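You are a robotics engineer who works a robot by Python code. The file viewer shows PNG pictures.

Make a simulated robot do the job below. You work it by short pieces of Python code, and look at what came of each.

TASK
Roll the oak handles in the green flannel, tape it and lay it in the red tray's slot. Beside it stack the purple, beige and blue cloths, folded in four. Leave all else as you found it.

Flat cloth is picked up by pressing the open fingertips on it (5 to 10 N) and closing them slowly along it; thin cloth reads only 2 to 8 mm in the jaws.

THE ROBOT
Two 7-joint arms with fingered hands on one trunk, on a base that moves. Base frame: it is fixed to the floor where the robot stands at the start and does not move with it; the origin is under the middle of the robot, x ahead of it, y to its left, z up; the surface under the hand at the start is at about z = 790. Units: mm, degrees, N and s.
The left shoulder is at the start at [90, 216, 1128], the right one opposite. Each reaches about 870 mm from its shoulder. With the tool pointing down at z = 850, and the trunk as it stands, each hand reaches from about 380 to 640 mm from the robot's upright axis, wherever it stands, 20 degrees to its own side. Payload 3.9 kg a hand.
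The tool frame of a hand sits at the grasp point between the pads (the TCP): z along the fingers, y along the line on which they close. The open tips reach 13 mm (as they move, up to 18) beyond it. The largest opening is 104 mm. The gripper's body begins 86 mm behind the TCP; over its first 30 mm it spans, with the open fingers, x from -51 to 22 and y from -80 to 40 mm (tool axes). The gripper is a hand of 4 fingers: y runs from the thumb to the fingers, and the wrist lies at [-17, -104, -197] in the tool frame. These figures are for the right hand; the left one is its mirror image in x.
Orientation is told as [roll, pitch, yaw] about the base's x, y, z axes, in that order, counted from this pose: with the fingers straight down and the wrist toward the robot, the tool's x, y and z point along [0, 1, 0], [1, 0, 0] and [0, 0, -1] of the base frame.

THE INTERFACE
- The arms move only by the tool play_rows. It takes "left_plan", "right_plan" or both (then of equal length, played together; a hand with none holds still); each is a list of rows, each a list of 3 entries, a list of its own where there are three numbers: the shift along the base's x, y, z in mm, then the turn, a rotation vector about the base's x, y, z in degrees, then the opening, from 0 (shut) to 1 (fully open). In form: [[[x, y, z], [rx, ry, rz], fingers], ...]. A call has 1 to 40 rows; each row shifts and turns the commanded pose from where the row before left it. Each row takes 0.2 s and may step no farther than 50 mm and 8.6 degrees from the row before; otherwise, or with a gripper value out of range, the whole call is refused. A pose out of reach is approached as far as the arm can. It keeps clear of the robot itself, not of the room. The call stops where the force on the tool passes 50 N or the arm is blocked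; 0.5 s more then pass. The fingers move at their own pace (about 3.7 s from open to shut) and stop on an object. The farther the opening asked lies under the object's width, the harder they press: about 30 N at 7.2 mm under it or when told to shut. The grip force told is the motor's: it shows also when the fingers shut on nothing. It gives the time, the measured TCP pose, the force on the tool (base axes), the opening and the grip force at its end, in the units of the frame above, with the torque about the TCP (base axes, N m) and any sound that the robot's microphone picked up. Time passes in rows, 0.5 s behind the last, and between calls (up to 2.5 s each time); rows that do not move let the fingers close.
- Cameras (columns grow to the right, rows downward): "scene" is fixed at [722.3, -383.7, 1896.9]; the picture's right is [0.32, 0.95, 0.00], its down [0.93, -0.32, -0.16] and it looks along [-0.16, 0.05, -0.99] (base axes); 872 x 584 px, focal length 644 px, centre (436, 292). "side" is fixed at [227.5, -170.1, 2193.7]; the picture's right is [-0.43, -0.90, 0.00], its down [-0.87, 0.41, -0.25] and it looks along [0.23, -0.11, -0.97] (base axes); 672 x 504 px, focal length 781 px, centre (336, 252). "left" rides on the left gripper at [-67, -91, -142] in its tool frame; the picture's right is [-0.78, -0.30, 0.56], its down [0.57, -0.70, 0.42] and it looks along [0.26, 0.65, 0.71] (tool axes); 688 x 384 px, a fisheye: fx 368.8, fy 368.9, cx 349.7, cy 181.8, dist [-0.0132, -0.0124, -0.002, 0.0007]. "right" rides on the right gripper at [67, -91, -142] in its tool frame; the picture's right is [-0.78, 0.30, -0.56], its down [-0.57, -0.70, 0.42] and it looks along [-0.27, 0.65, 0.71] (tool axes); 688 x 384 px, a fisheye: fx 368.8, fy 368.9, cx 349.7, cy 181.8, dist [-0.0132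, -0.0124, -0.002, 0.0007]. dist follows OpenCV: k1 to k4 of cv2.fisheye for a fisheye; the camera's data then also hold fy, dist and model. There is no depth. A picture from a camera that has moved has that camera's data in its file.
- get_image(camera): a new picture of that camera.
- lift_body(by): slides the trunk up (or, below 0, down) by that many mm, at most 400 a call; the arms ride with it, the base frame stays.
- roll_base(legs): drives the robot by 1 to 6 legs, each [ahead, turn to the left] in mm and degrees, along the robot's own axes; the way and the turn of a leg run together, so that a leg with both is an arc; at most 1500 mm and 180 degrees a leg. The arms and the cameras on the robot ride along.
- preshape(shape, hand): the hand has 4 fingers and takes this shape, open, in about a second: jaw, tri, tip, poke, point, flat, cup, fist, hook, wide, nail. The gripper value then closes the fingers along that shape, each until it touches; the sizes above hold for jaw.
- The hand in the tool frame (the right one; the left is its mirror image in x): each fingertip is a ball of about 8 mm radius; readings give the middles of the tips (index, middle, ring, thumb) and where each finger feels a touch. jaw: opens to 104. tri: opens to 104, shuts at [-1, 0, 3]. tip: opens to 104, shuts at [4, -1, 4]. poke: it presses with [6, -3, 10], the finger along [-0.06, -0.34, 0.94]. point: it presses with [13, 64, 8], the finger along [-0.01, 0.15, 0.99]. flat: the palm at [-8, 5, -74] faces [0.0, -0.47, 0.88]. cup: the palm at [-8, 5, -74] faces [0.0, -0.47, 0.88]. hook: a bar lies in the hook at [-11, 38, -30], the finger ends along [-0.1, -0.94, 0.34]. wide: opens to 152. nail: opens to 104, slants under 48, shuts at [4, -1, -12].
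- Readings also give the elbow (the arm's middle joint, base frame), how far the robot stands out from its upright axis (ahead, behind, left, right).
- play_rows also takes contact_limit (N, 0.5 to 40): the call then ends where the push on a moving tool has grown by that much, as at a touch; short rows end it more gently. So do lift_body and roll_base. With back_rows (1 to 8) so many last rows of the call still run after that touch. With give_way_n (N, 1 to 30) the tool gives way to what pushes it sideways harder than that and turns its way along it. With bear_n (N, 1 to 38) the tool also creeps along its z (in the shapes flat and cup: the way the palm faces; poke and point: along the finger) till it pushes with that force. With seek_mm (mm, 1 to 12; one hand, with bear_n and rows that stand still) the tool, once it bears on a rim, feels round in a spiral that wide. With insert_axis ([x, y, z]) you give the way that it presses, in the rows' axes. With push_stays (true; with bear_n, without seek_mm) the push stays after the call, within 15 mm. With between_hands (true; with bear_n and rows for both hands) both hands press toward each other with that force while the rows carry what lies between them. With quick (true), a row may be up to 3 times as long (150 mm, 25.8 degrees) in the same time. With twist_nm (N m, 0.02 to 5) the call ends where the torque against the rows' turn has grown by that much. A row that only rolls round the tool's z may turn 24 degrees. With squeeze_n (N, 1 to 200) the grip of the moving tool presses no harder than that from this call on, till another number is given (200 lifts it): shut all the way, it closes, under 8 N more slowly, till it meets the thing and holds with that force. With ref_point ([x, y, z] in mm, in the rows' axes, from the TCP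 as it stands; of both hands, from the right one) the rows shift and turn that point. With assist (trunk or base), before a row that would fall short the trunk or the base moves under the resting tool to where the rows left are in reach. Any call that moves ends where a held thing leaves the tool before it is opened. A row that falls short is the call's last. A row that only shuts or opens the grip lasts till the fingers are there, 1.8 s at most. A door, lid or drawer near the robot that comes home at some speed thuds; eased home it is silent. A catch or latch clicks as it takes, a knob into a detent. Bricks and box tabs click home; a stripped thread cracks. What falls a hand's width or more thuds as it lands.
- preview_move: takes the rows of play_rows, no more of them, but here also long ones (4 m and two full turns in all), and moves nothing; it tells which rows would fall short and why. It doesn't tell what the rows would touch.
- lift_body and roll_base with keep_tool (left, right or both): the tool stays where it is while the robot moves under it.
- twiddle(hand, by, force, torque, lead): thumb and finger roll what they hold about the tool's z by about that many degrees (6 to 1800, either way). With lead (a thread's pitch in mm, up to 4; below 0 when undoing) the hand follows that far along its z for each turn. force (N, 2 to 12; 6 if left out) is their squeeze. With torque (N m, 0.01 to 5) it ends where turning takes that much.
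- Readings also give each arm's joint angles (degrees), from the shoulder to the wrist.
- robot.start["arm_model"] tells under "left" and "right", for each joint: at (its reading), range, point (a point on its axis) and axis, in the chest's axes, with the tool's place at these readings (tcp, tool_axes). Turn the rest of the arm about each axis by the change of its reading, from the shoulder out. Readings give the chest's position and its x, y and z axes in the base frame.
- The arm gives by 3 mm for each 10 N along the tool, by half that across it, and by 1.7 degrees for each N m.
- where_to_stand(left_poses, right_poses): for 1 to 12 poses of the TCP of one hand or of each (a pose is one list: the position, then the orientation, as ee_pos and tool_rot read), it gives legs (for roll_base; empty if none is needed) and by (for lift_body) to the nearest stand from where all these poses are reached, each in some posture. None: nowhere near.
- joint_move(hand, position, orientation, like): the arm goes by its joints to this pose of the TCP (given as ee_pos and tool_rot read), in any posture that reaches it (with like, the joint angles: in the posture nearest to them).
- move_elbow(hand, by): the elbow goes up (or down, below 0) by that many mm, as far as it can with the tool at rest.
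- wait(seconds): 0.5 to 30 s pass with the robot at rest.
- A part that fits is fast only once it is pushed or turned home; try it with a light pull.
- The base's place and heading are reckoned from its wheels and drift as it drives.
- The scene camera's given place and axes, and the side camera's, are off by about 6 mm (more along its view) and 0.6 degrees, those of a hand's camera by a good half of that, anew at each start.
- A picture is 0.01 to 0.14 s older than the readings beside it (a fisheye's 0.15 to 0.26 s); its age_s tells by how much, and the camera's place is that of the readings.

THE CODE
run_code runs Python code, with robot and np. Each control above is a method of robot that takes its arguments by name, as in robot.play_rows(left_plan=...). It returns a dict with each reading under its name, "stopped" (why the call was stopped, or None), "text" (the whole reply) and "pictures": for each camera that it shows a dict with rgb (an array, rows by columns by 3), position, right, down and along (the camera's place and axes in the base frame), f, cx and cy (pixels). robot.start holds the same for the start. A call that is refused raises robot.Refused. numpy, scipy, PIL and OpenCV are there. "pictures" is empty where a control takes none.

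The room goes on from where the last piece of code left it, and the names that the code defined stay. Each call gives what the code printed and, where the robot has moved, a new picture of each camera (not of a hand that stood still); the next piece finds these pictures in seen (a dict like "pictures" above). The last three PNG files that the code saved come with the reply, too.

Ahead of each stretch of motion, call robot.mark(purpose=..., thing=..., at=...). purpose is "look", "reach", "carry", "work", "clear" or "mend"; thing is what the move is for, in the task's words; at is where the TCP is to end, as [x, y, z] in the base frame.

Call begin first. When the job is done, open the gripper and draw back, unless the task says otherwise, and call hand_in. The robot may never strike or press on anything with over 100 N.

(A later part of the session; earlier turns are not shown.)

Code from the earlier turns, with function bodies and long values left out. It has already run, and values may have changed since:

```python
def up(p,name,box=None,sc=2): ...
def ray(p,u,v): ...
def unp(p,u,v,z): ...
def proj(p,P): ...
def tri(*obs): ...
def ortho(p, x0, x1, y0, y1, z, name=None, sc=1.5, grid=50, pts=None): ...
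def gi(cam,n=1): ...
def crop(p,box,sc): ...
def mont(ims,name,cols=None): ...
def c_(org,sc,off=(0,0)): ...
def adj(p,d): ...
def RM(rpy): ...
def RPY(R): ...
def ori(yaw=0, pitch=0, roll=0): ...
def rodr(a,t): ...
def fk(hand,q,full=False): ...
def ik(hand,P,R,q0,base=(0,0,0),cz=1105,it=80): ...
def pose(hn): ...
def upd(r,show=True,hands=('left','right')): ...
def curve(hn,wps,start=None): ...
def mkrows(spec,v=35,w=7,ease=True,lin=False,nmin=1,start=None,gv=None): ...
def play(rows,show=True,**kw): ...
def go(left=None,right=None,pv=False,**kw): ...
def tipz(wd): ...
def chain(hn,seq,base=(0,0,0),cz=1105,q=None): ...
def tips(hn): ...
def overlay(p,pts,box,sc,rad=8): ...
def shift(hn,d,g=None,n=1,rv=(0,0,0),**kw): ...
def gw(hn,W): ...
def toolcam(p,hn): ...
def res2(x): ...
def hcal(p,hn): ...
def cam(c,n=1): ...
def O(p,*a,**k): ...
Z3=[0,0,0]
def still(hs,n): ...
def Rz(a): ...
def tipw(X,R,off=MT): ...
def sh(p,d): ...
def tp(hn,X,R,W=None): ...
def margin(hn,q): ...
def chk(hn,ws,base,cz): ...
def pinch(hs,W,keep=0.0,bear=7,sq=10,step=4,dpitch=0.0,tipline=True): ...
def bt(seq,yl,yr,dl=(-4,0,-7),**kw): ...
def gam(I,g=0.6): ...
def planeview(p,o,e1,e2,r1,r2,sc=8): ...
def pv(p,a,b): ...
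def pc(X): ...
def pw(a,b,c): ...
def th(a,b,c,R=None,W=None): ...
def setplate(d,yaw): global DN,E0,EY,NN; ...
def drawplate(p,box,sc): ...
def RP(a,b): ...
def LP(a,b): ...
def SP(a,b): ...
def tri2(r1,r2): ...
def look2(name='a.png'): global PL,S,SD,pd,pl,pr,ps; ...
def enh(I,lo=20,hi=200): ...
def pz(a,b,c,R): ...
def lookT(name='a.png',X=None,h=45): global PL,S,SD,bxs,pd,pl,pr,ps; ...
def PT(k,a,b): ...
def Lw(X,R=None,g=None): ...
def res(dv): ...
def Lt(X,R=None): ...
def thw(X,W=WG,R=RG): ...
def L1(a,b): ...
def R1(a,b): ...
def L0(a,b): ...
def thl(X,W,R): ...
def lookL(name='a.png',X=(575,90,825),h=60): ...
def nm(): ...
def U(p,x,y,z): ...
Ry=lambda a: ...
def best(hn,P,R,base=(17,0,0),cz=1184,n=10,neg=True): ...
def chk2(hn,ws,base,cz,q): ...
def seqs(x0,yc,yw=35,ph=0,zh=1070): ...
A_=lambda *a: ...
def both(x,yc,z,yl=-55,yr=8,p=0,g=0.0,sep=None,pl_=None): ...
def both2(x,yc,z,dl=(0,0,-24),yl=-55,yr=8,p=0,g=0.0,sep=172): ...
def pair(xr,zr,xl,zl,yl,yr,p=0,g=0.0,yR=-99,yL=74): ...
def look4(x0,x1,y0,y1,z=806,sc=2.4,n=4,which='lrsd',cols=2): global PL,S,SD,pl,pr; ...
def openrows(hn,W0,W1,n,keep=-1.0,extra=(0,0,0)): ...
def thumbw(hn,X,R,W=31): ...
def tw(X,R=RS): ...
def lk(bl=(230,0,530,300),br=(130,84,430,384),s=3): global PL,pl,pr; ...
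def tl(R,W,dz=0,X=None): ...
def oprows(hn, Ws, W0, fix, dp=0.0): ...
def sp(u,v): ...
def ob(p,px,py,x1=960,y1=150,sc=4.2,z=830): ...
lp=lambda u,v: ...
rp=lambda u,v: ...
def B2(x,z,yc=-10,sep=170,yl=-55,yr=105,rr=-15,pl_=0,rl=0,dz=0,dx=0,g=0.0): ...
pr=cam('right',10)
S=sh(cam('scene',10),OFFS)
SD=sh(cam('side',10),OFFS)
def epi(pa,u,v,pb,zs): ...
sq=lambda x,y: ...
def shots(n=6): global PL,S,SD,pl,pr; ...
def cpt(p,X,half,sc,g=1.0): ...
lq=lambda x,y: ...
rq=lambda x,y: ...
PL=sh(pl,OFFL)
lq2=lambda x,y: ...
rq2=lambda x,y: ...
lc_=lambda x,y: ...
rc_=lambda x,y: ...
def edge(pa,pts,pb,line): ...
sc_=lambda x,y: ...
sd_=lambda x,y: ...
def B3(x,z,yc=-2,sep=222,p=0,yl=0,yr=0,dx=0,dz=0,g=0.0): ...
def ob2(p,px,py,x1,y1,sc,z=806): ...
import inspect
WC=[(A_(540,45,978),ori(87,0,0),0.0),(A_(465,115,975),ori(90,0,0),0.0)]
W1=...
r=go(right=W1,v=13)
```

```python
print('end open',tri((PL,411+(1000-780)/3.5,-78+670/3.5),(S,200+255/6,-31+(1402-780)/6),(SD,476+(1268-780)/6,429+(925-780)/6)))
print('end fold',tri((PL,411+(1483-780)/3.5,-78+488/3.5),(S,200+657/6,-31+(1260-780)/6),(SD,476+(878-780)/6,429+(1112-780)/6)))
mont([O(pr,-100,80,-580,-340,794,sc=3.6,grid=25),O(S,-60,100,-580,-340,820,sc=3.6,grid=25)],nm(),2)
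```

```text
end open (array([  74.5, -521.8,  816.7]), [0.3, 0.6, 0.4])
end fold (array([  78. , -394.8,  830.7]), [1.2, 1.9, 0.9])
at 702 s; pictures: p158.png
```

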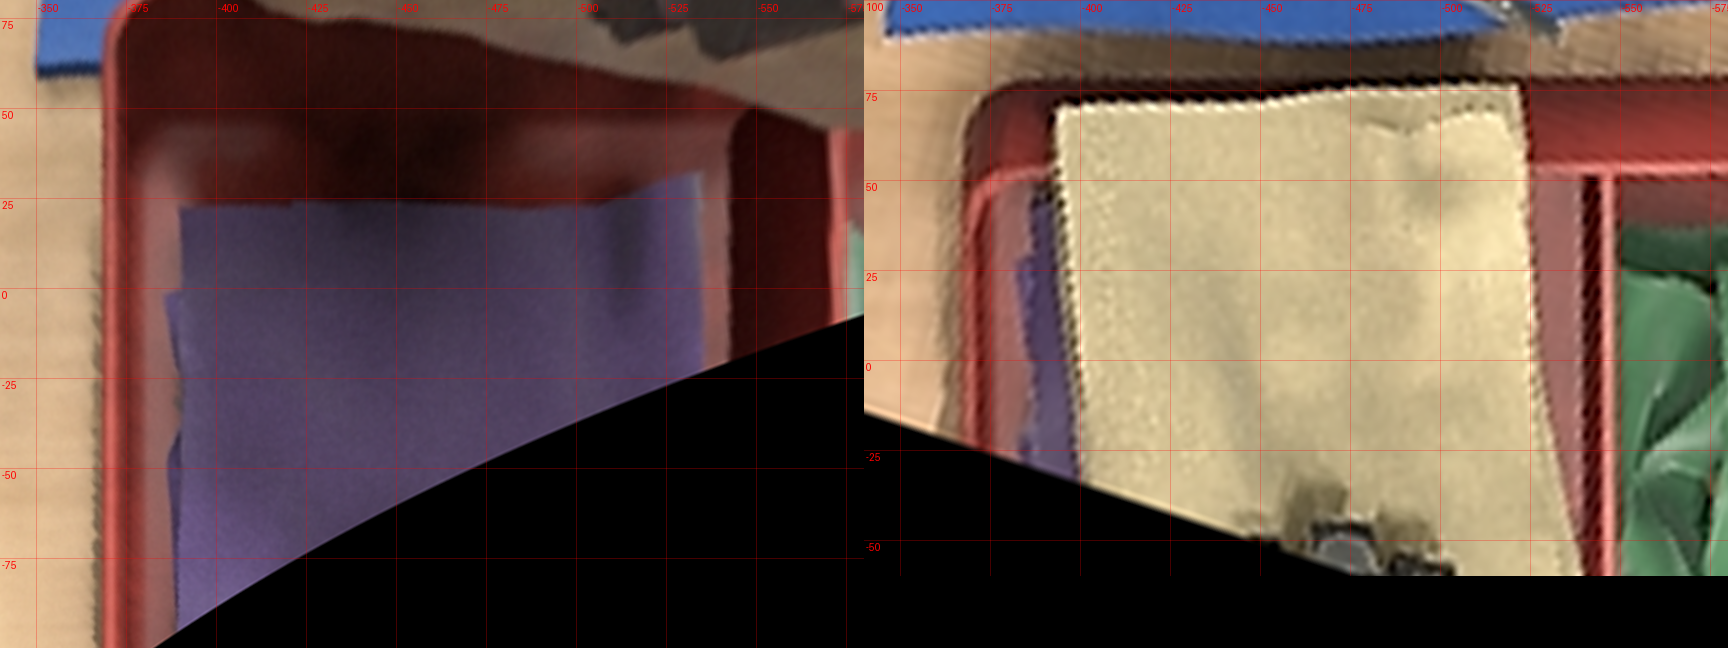

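```python
W2=[(A_(-42,-453,894),ori(-2,-22,0),0.0),(A_(-66,-453,876),ori(-3,-26,0),0.0),(A_(-84,-453,850),ori(-4,-29,0),0.0)]
r=go(right=W2,v=9)
shots(6)
mont([cpt(pr,A_(-40,-460,820),150,2.6,0.9),cpt(PL,A_(0,-460,810),110,3.5,0.9),O(S,-60,100,-580,-340,802,sc=3.2,grid=25),O(PL,-120,80,-580,-340,802,sc=3.2,grid=25)],nm(),2)
```

```text
t 704.7 stopped: None base [2.6, -2.2, -90.1] chest z 1183.6
  right [-83.5, -452.3, 849.9] [-0.1, -29.2, -4.1] F [0.0, 0.4, -0.8] w 9.0 gf 16.2 elb [-457.1, -166.0, 1044.9] q [18, 61, -34, 114, 118, -48, -68]
   | right joints allow a turn about the tool's z of: [30.0, -150.0]
(169, 96, 469, 396) 2.6
(417, -65, 637, 155) 3.5
at 705 s; pictures: scene, right, side, p159.png
```

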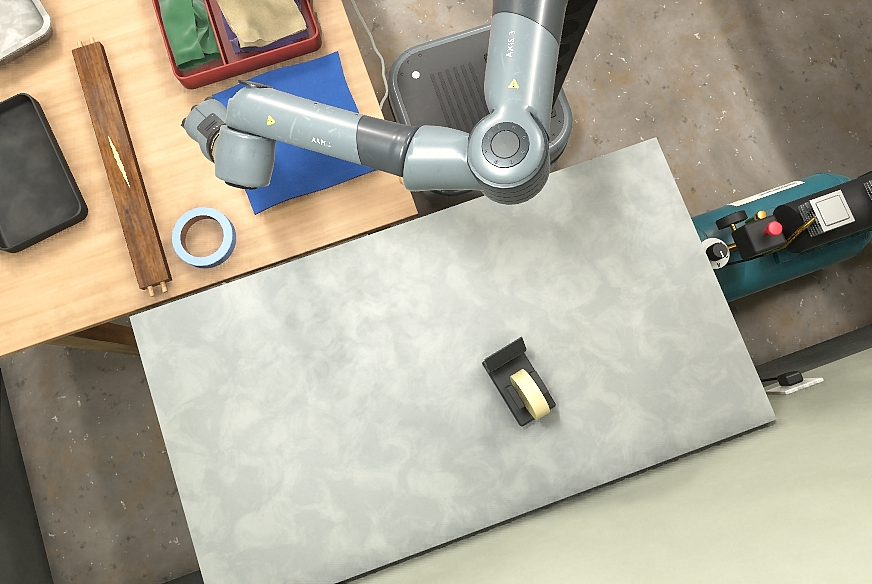

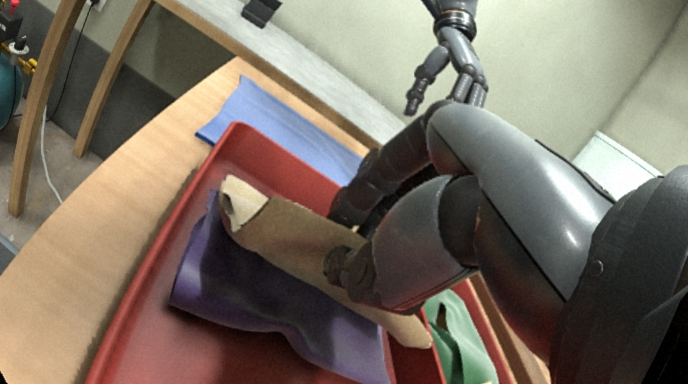

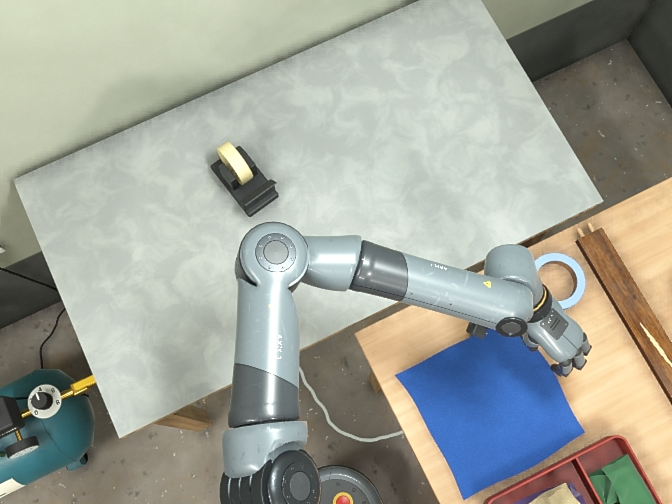

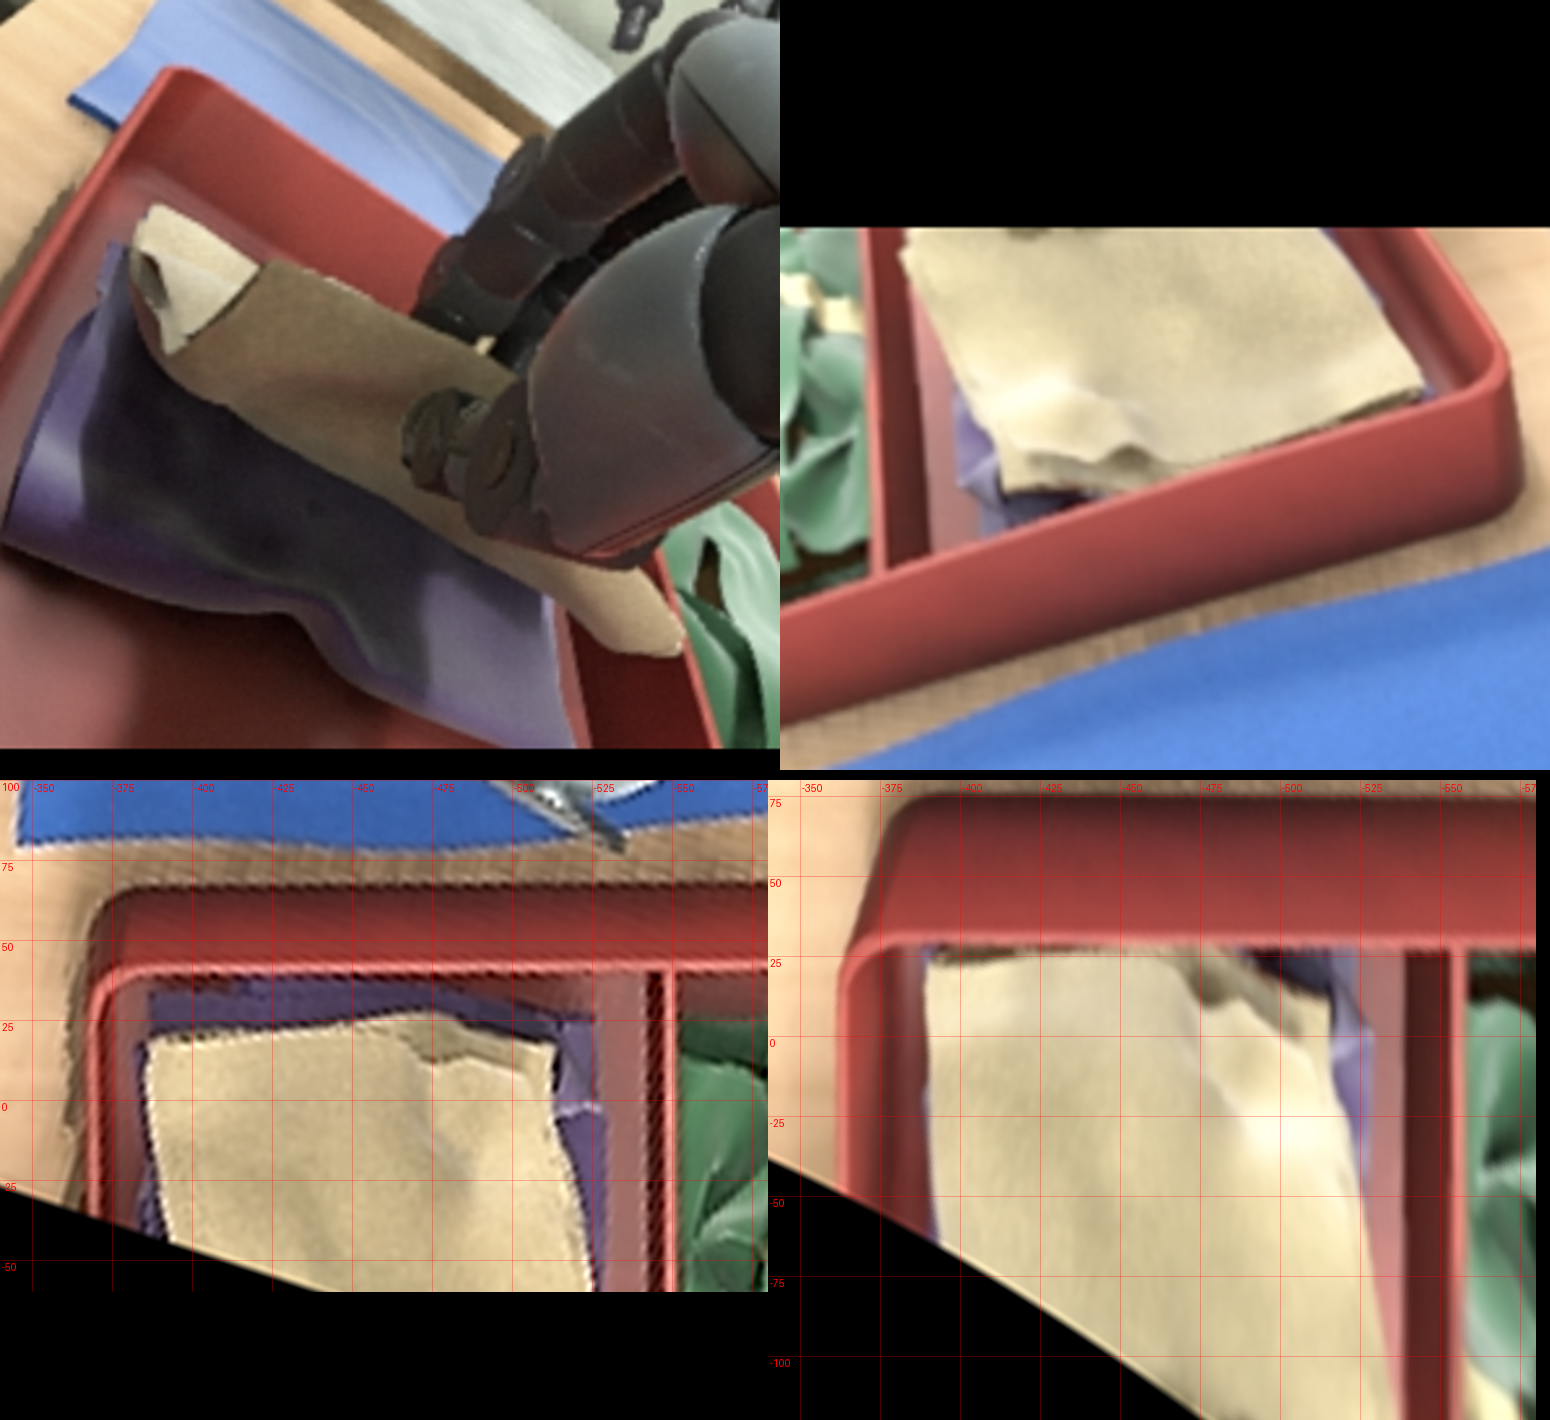

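```python
shots(10)
Xc=A_(15,-520,800)
mont([cpt(PL,Xc,36,10,0.8),cpt(S,Xc,24,15,0.8),cpt(SD,Xc,24,15,0.8),O(pr,-150,0,-560,-360,794,sc=3.6,grid=25)],nm(),2)
```

```text
(441, 45, 513, 117) 10
(213, 24, 261, 72) 15
(546, 462, 594, 510) 15
at 705 s; pictures: p160.png
```

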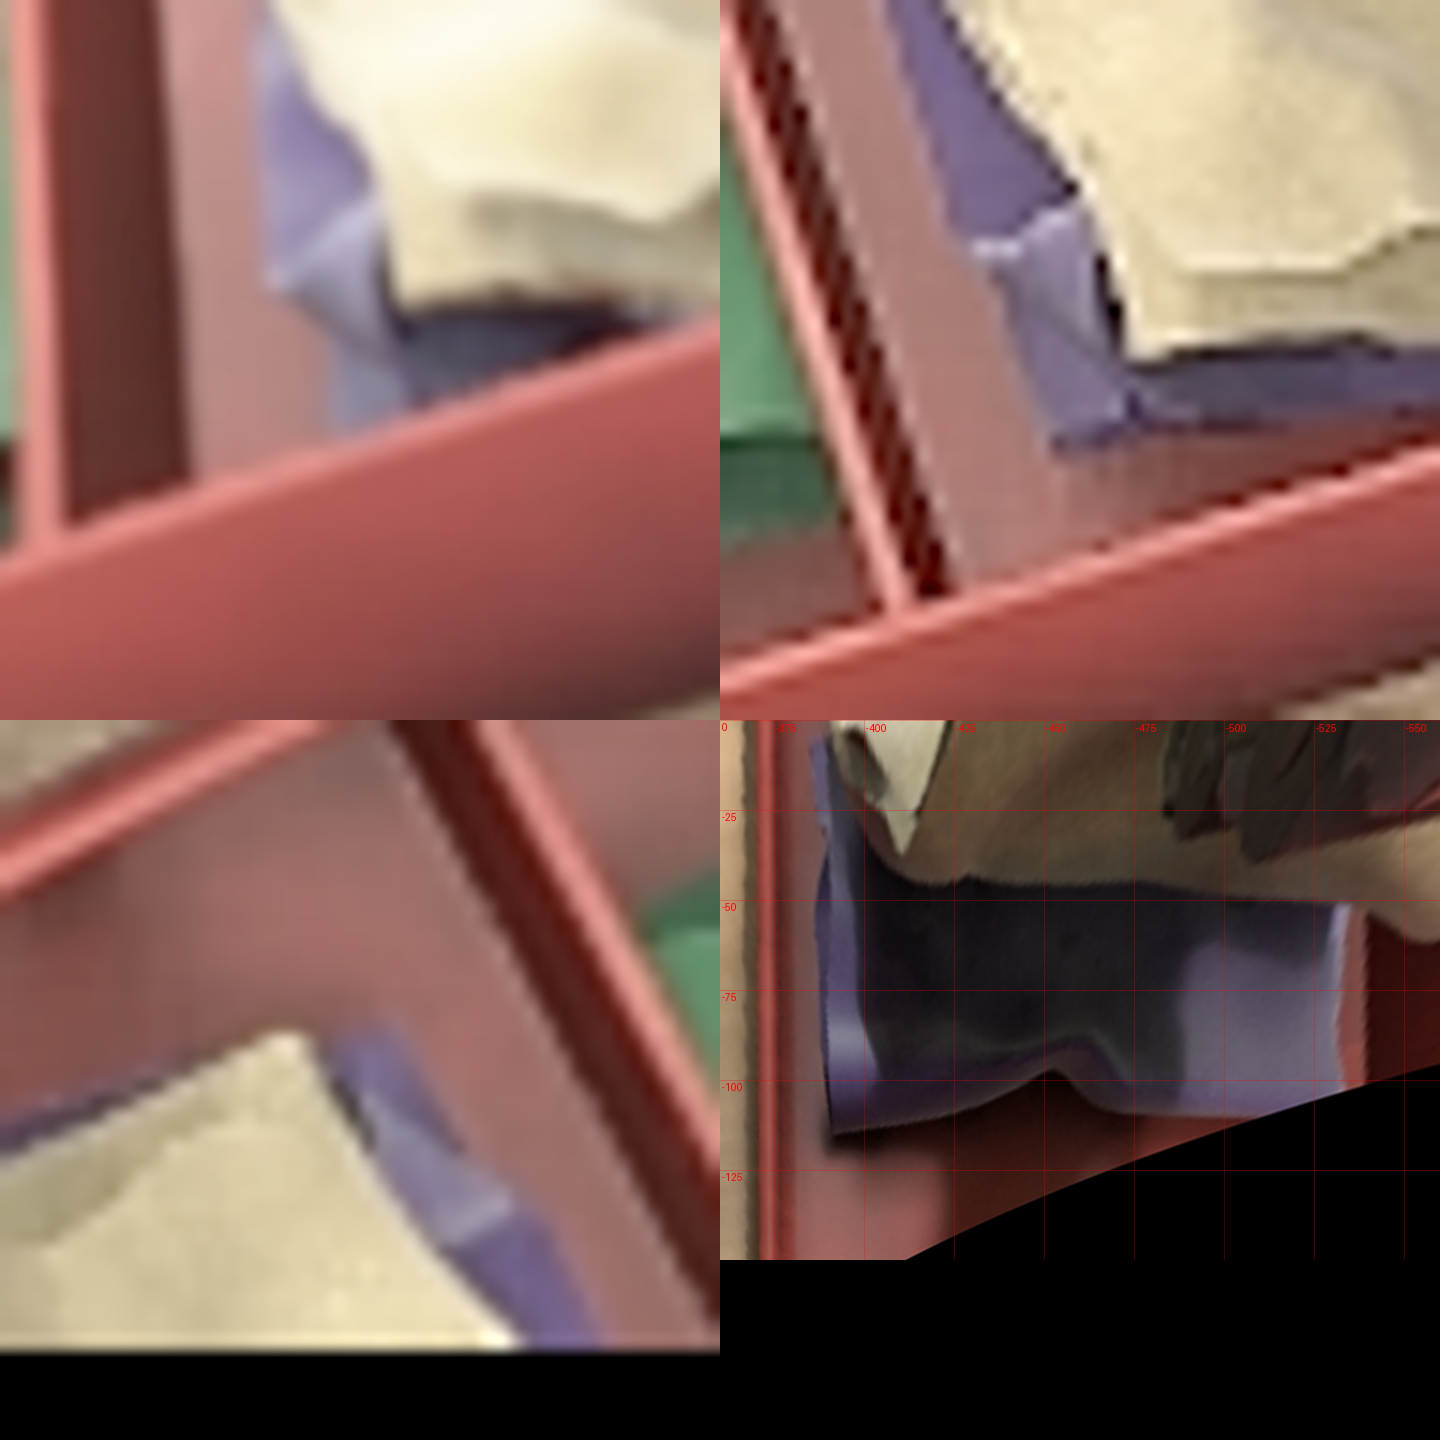

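```python
W3=[(A_(-93,-453,833),ori(-4,-30,0),0.0),(A_(-98,-453,820),ori(-4,-30,0),0.0)]
r=go(right=W3,v=7,contact_limit=5)
shots(6)
mont([cpt(pr,A_(-60,-460,810),150,2.6,0.9),cpt(PL,A_(-20,-460,810),110,3.5,0.9),O(S,-60,100,-580,-340,804,sc=3.2,grid=25),O(pr,-150,50,-580,-340,804,sc=3.2,grid=25)],nm(),2)
```

```text
t 706.8 stopped: None base [2.6, -2.2, -90.1] chest z 1183.6
  right [-98.3, -452.3, 819.6] [0.1, -30.0, -4.1] F [-0.4, 0.4, -0.9] w 9.0 gf 15.4 elb [-451.0, -158.0, 1030.9] q [15, 58, -33, 109, 119, -50, -75]
   | right joints allow a turn about the tool's z of: [30.0, -150.0]
(188, 81, 488, 381) 2.6
(413, -76, 633, 144) 3.5
at 707 s; pictures: scene, right, side, p161.png
```

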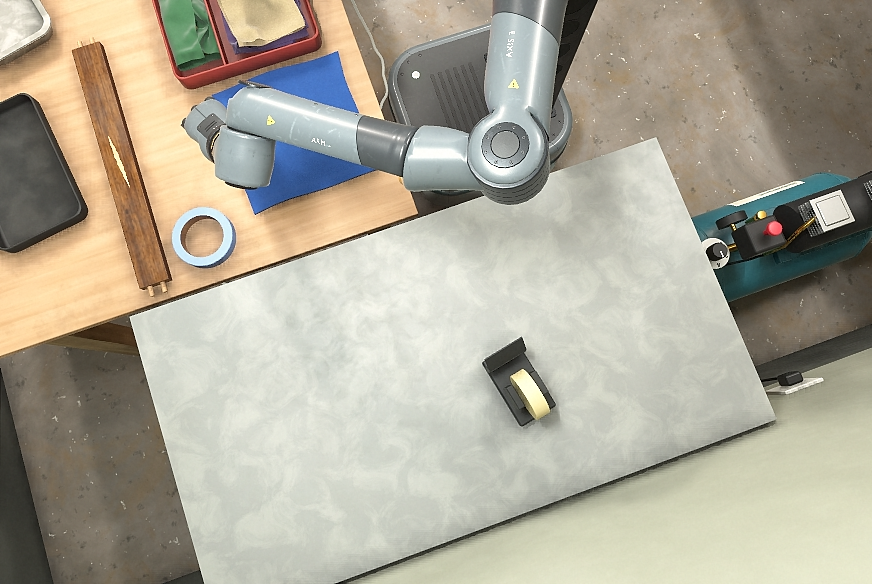

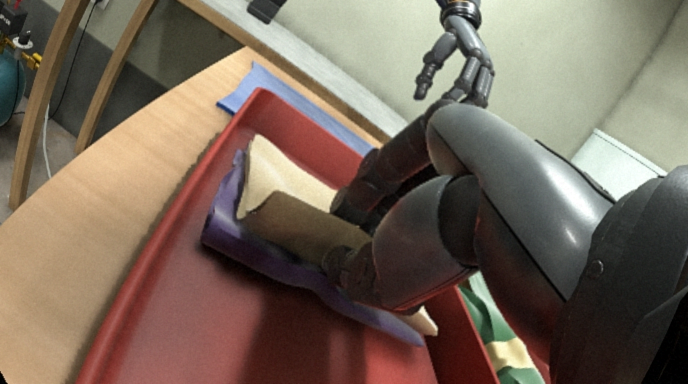

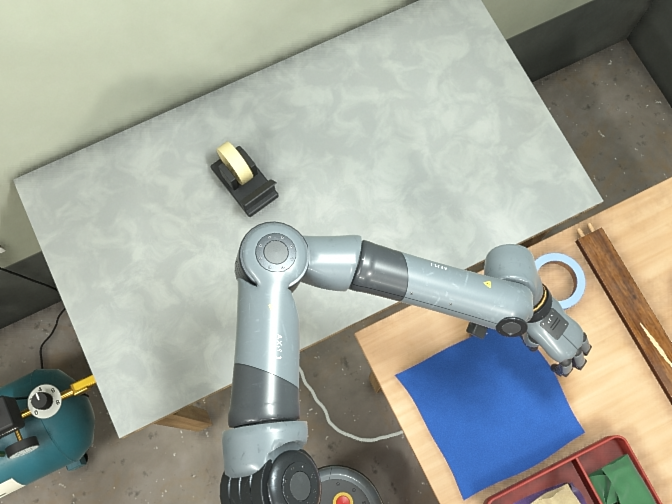

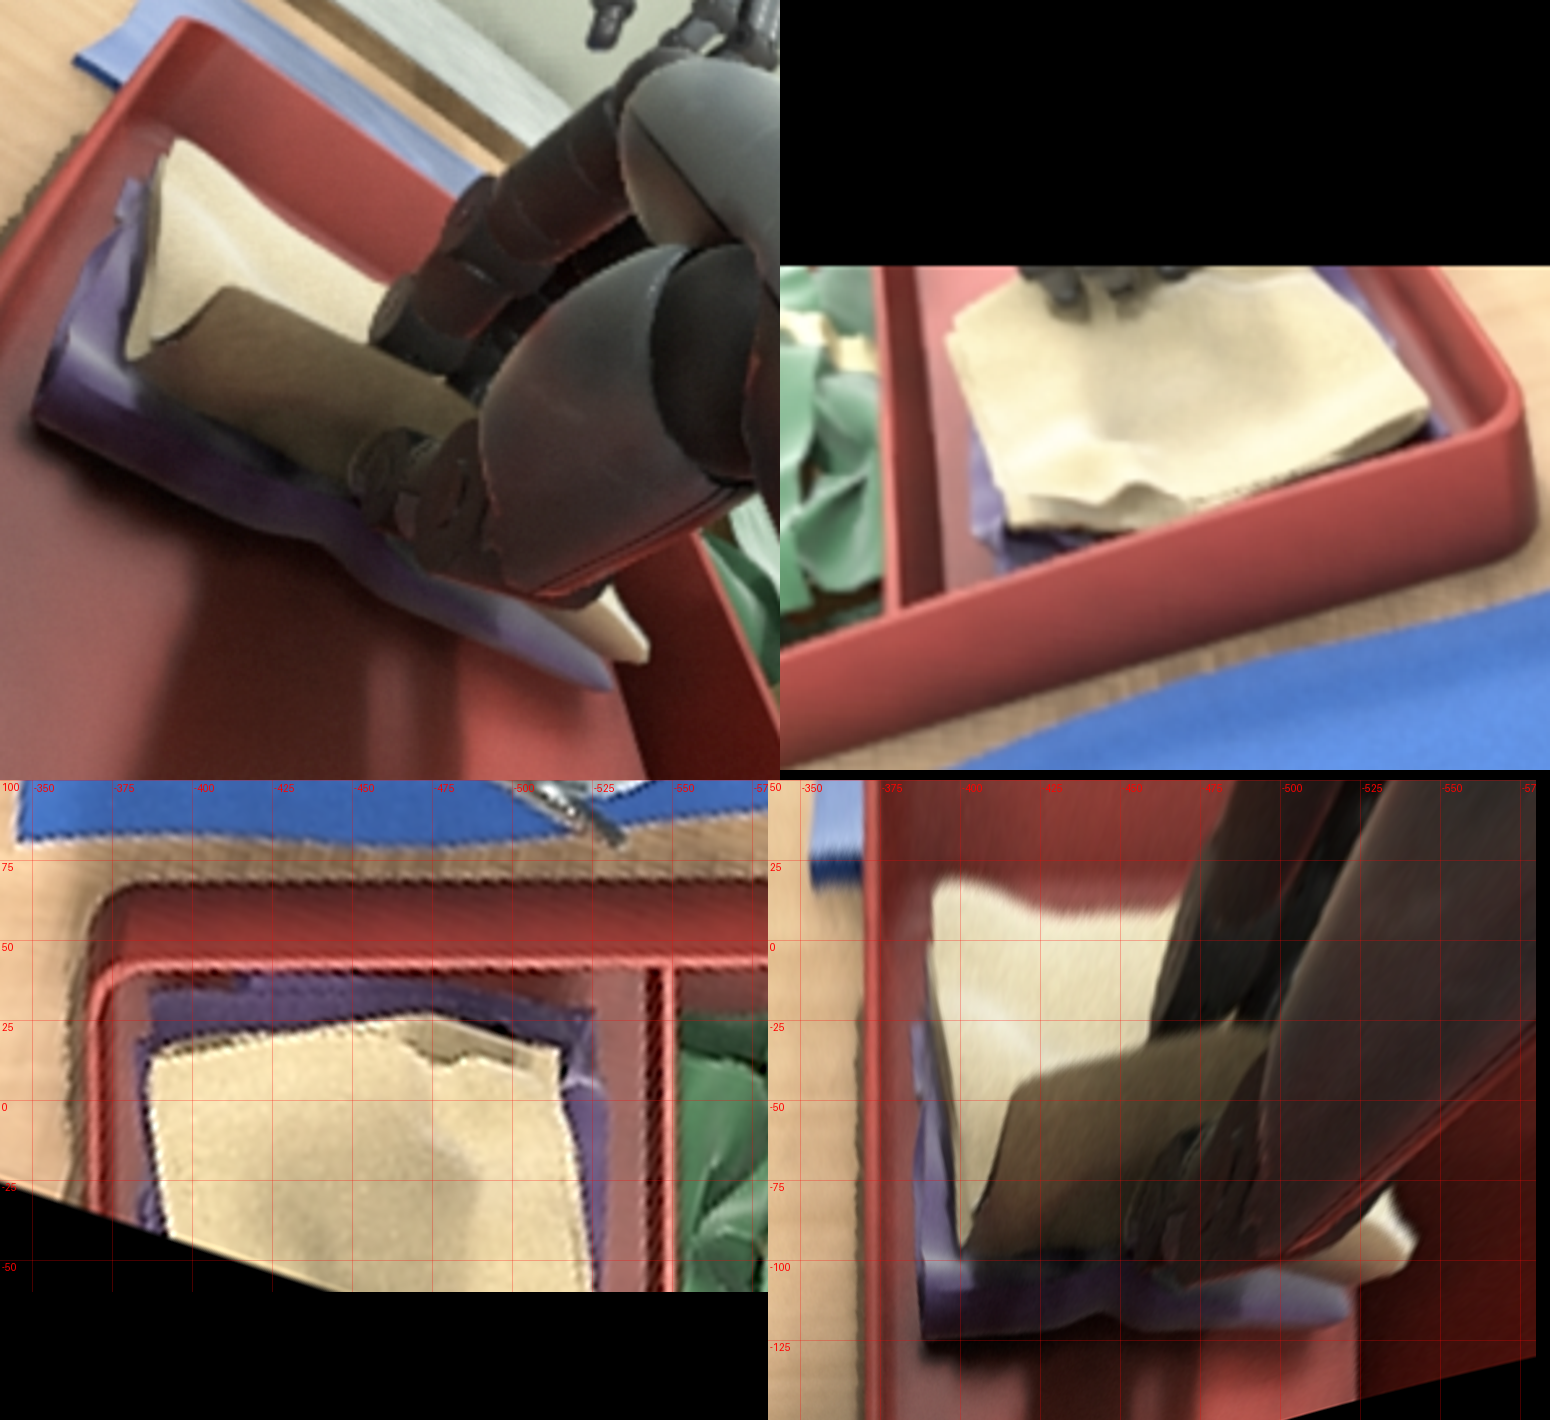

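```python
robot.mark(purpose="clear",thing="beige cloth",at=[-125,-452,900])
rr=[[[-3,0,1],Z3,gw('right',15)],[[-4,0,1],Z3,gw('right',21)],[[-5,0,2],Z3,gw('right',27)],[[-5,0,4],Z3,gw('right',30)],[[-5,0,7],Z3,gw('right',30)],[[-4,0,10],Z3,gw('right',30)],[[-2,0,14],Z3,gw('right',30)],[[0,0,18],Z3,gw('right',30)],[[0,0,14],Z3,gw('right',30)]]
r=play({'right_plan':rr})
shots(6)
mont([cpt(pr,A_(-60,-460,810),150,2.6,0.9),cpt(PL,A_(-20,-460,810),110,3.5,0.9),O(S,-60,100,-580,-340,804,sc=3.2,grid=25),O(pr,-150,50,-580,-340,804,sc=3.2,grid=25)],nm(),2)
```

```text
t 709.1 stopped: None base [2.6, -2.2, -90.1] chest z 1182.5
  right [-126.2, -453.0, 890.7] [0.0, -29.9, -4.0] F [0.1, 0.5, -0.9] w 30.1 gf 0.1 elb [-476.8, -149.9, 1073.1] q [15, 67, -26, 115, 127, -53, -71]
   | right joints allow a turn about the tool's z of: [30.0, -150.0]
(127, 123, 427, 423) 2.6
(413, -76, 633, 144) 3.5
at 709 s; pictures: scene, right, side, p162.png
```

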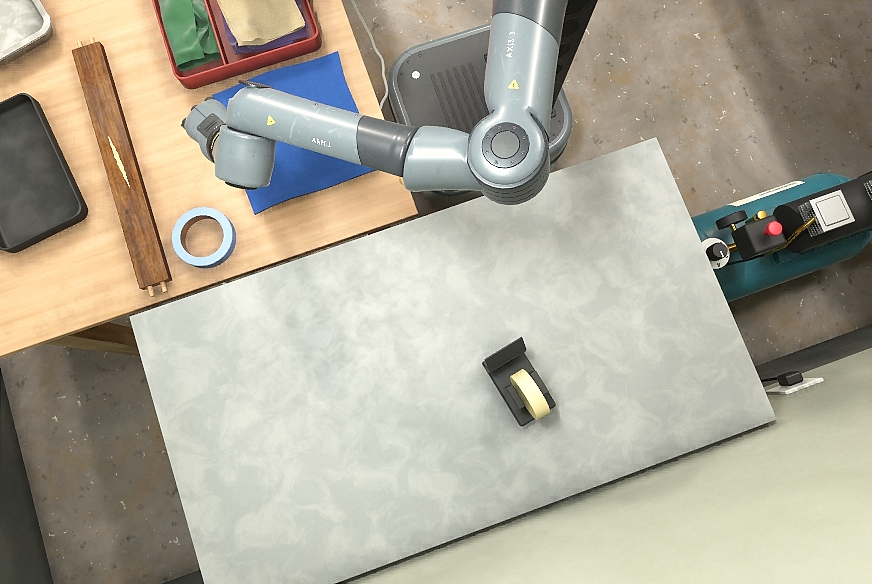

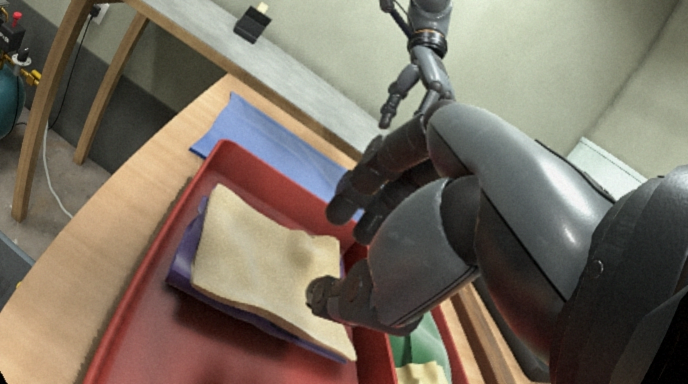

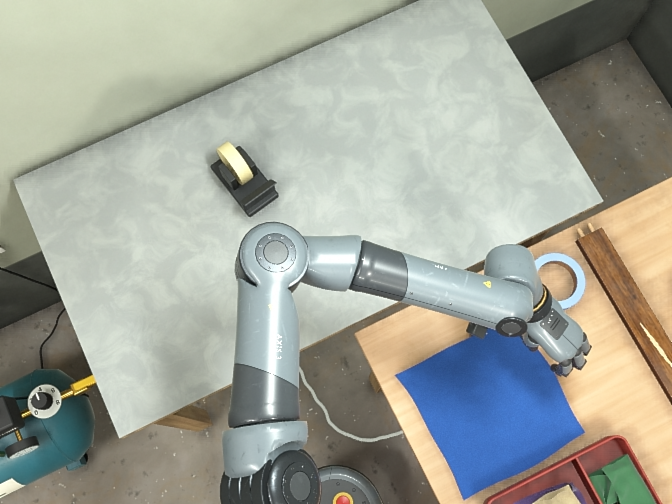

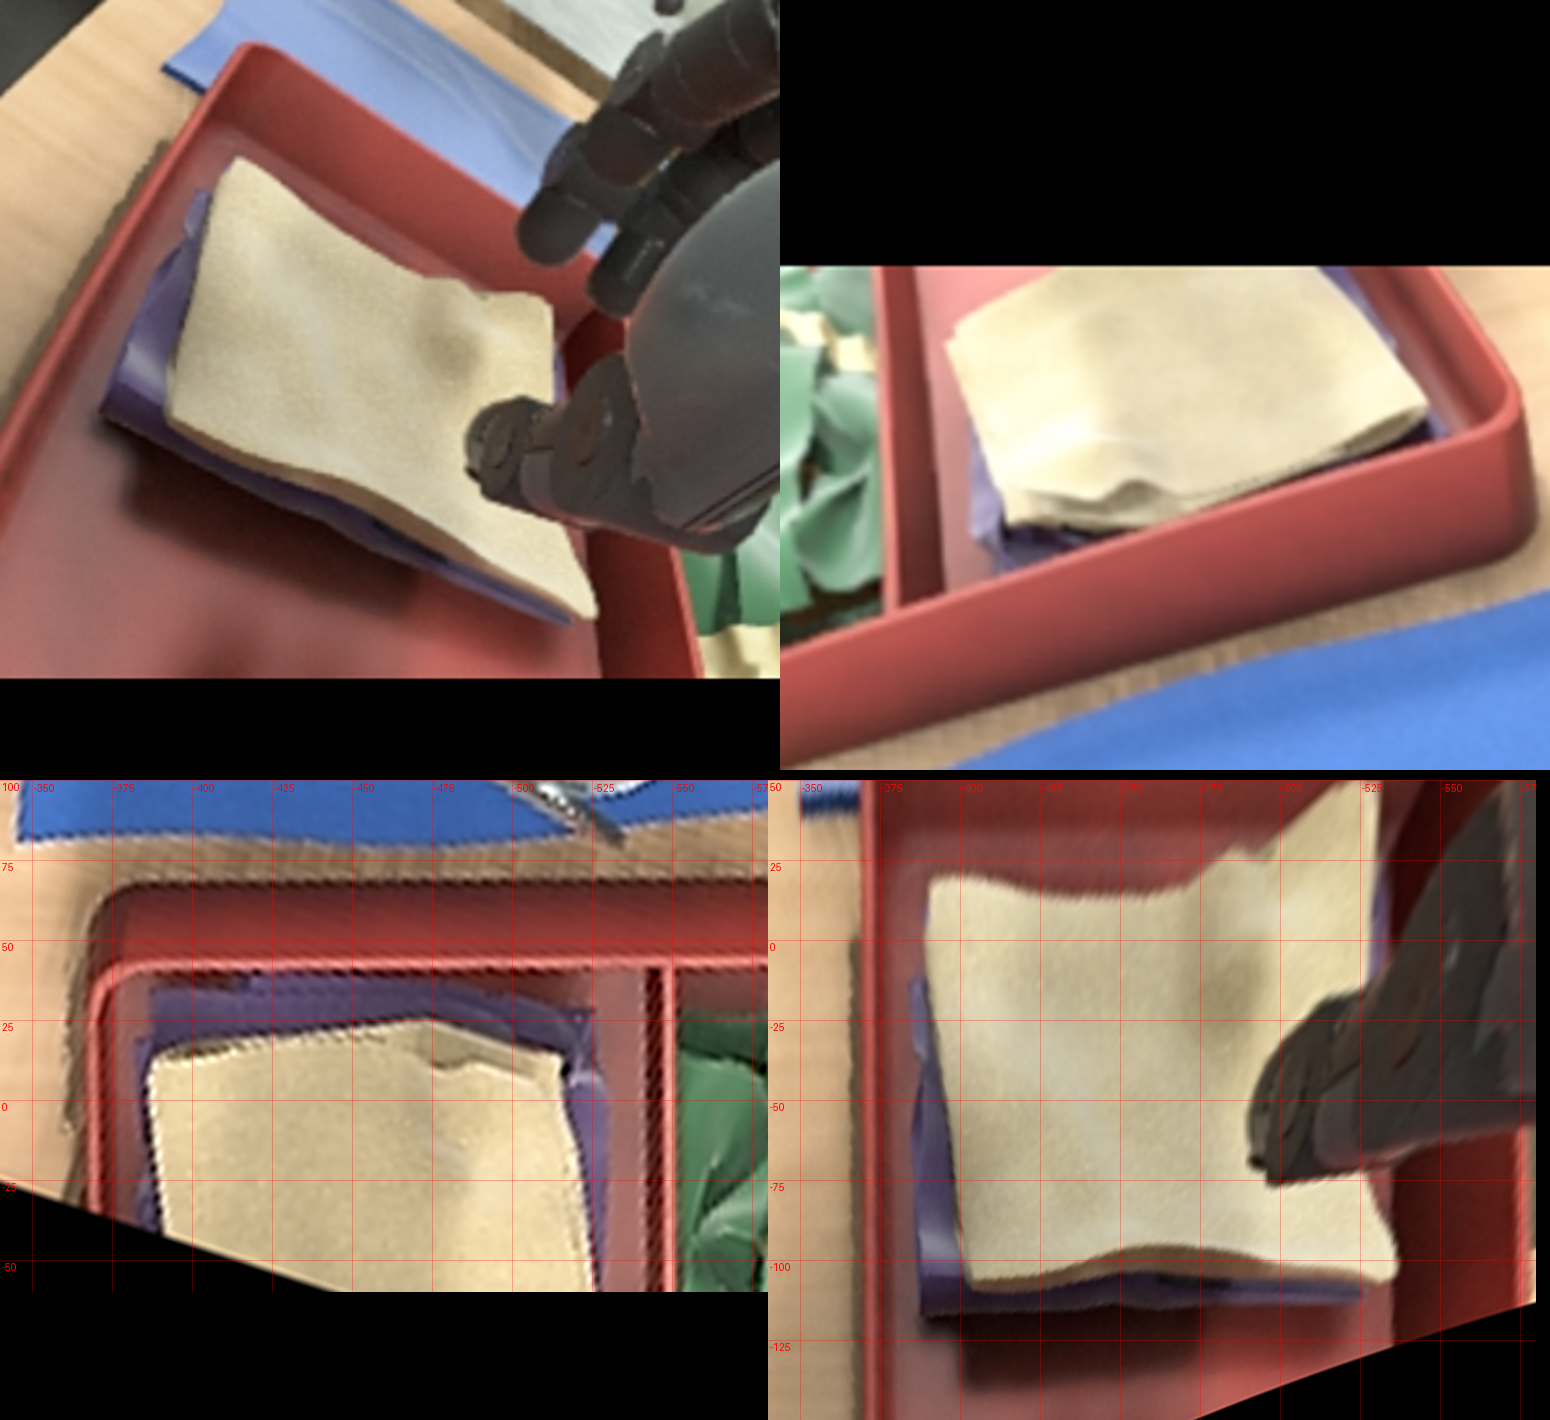

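```python
shots(10)
Xc=A_(10,-515,808)
mont([cpt(PL,Xc,36,10,0.8),cpt(S,Xc,24,15,0.8),cpt(SD,Xc,24,15,0.8),cpt(pr,Xc,45,8,0.8)],nm(),2)
```

```text
(442, 34, 514, 106) 10
(213, 19, 261, 67) 15
(547, 466, 595, 514) 15
(286, 208, 376, 298) 8
at 709 s; pictures: p163.png
```

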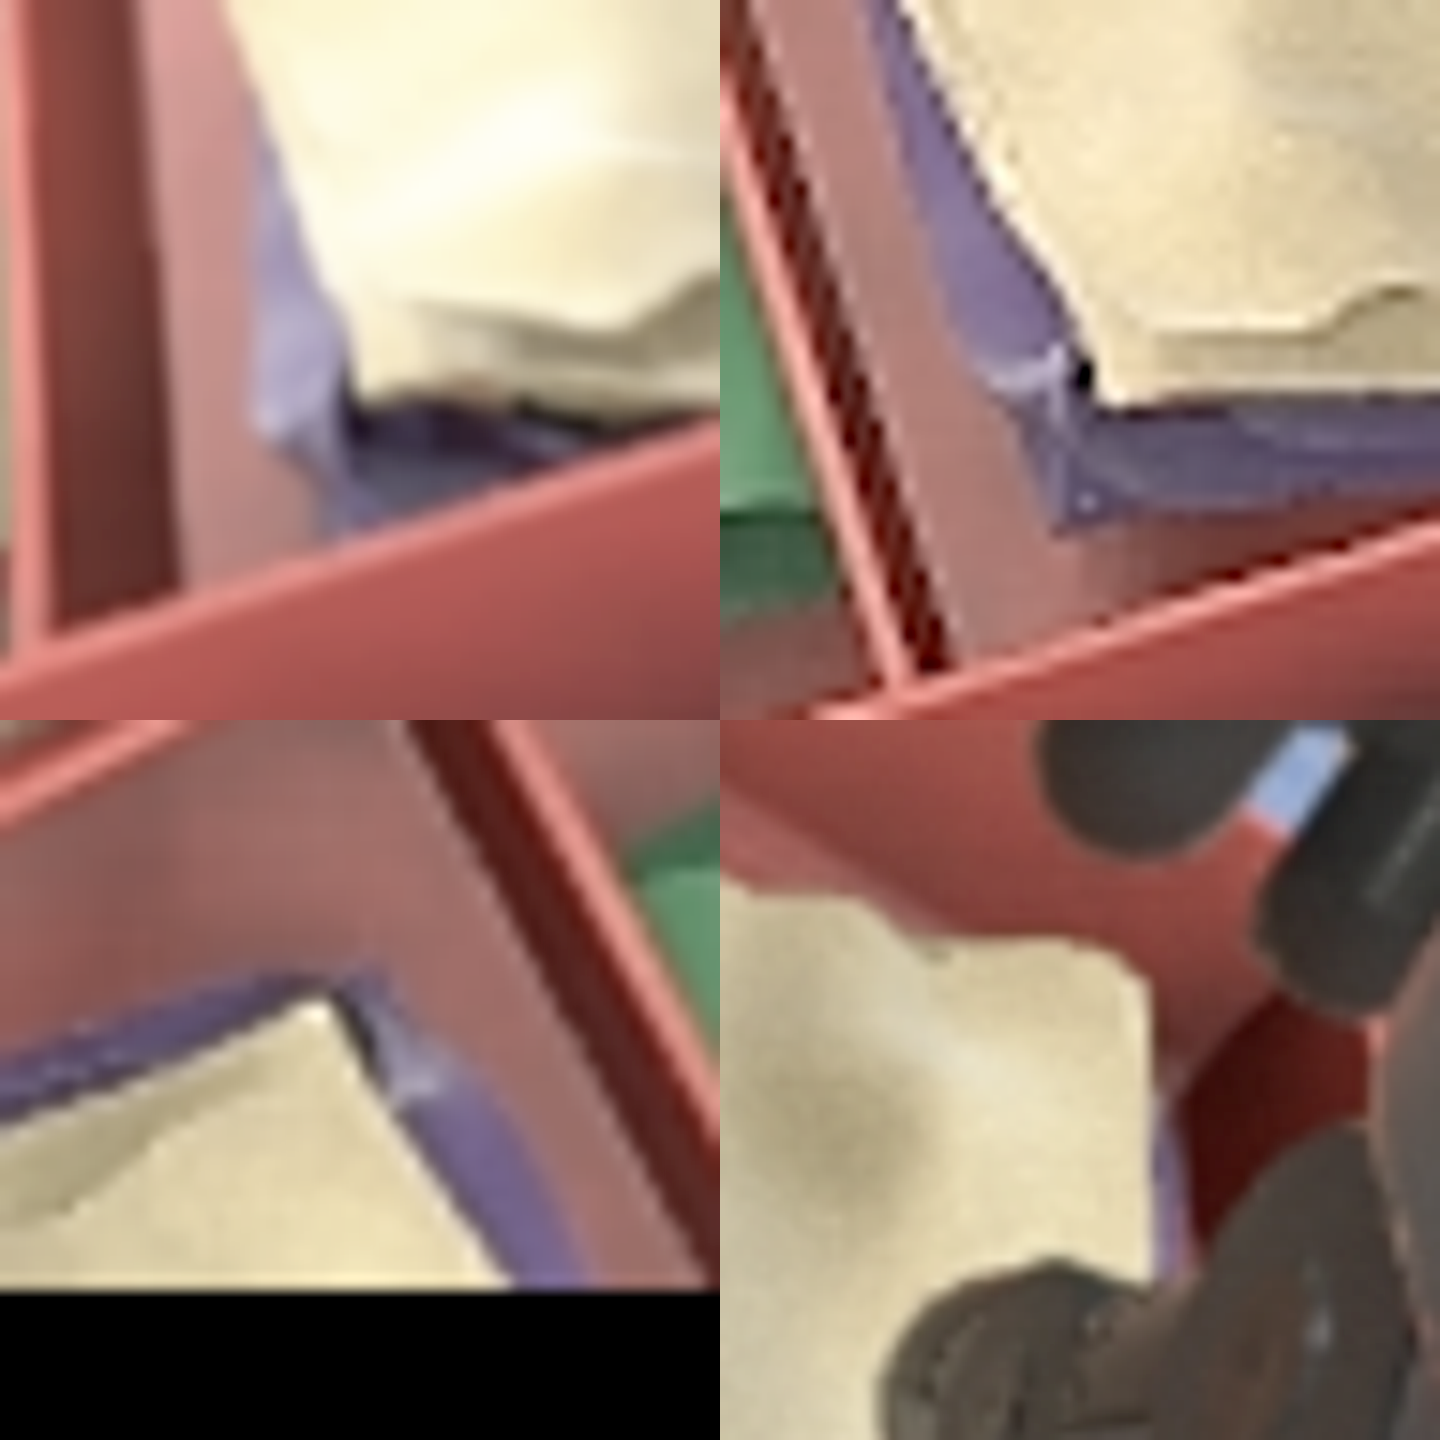

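```python
print('beige far front',tri((PL,478,73.8),(S,238.2,45.5),(SD,567.8,484.2),(pr,339,240.5)))
print('beige near front',tri((PL,413+(1428-780)/3.5,-76+405/3.5),(pr,127+238/2.6,123+157/2.6)))
print('purple flap',tri((PL,442+33,34+33),(S,213+(1058-720)/15,19+350/15),(SD,547+400/15,466+(1105-720)/15)))
print('purple flap base',tri((PL,442+26,34+42.5),(S,213+(985-720)/15,19+380/15),(SD,547+445/15,466+(1075-720)/15)))
mont([O(S,40,360,-640,-300,783,sc=2.6,grid=25),O(SD,40,360,-640,-300,783,sc=2.6,grid=25),O(PL,40,360,-640,-300,783,sc=2.6,grid=25),O(pr,40,360,-640,-300,783,sc=2.6,grid=25)],nm(),2)
```

```text
beige far front (array([  22.4, -514.6,  817.1]), [2.3, 1.3, 1.6, 3.0])
beige near front (array([  16.8, -390.8,  804.6]), [0.1, 0.1])
purple flap (array([   7.3, -517.7,  810.5]), [0.9, 1.5, 0.7])
purple flap base (array([   5.6, -527.8,  802.2]), [1.4, 0.9, 2.0])
at 709 s; pictures: p164.png
```

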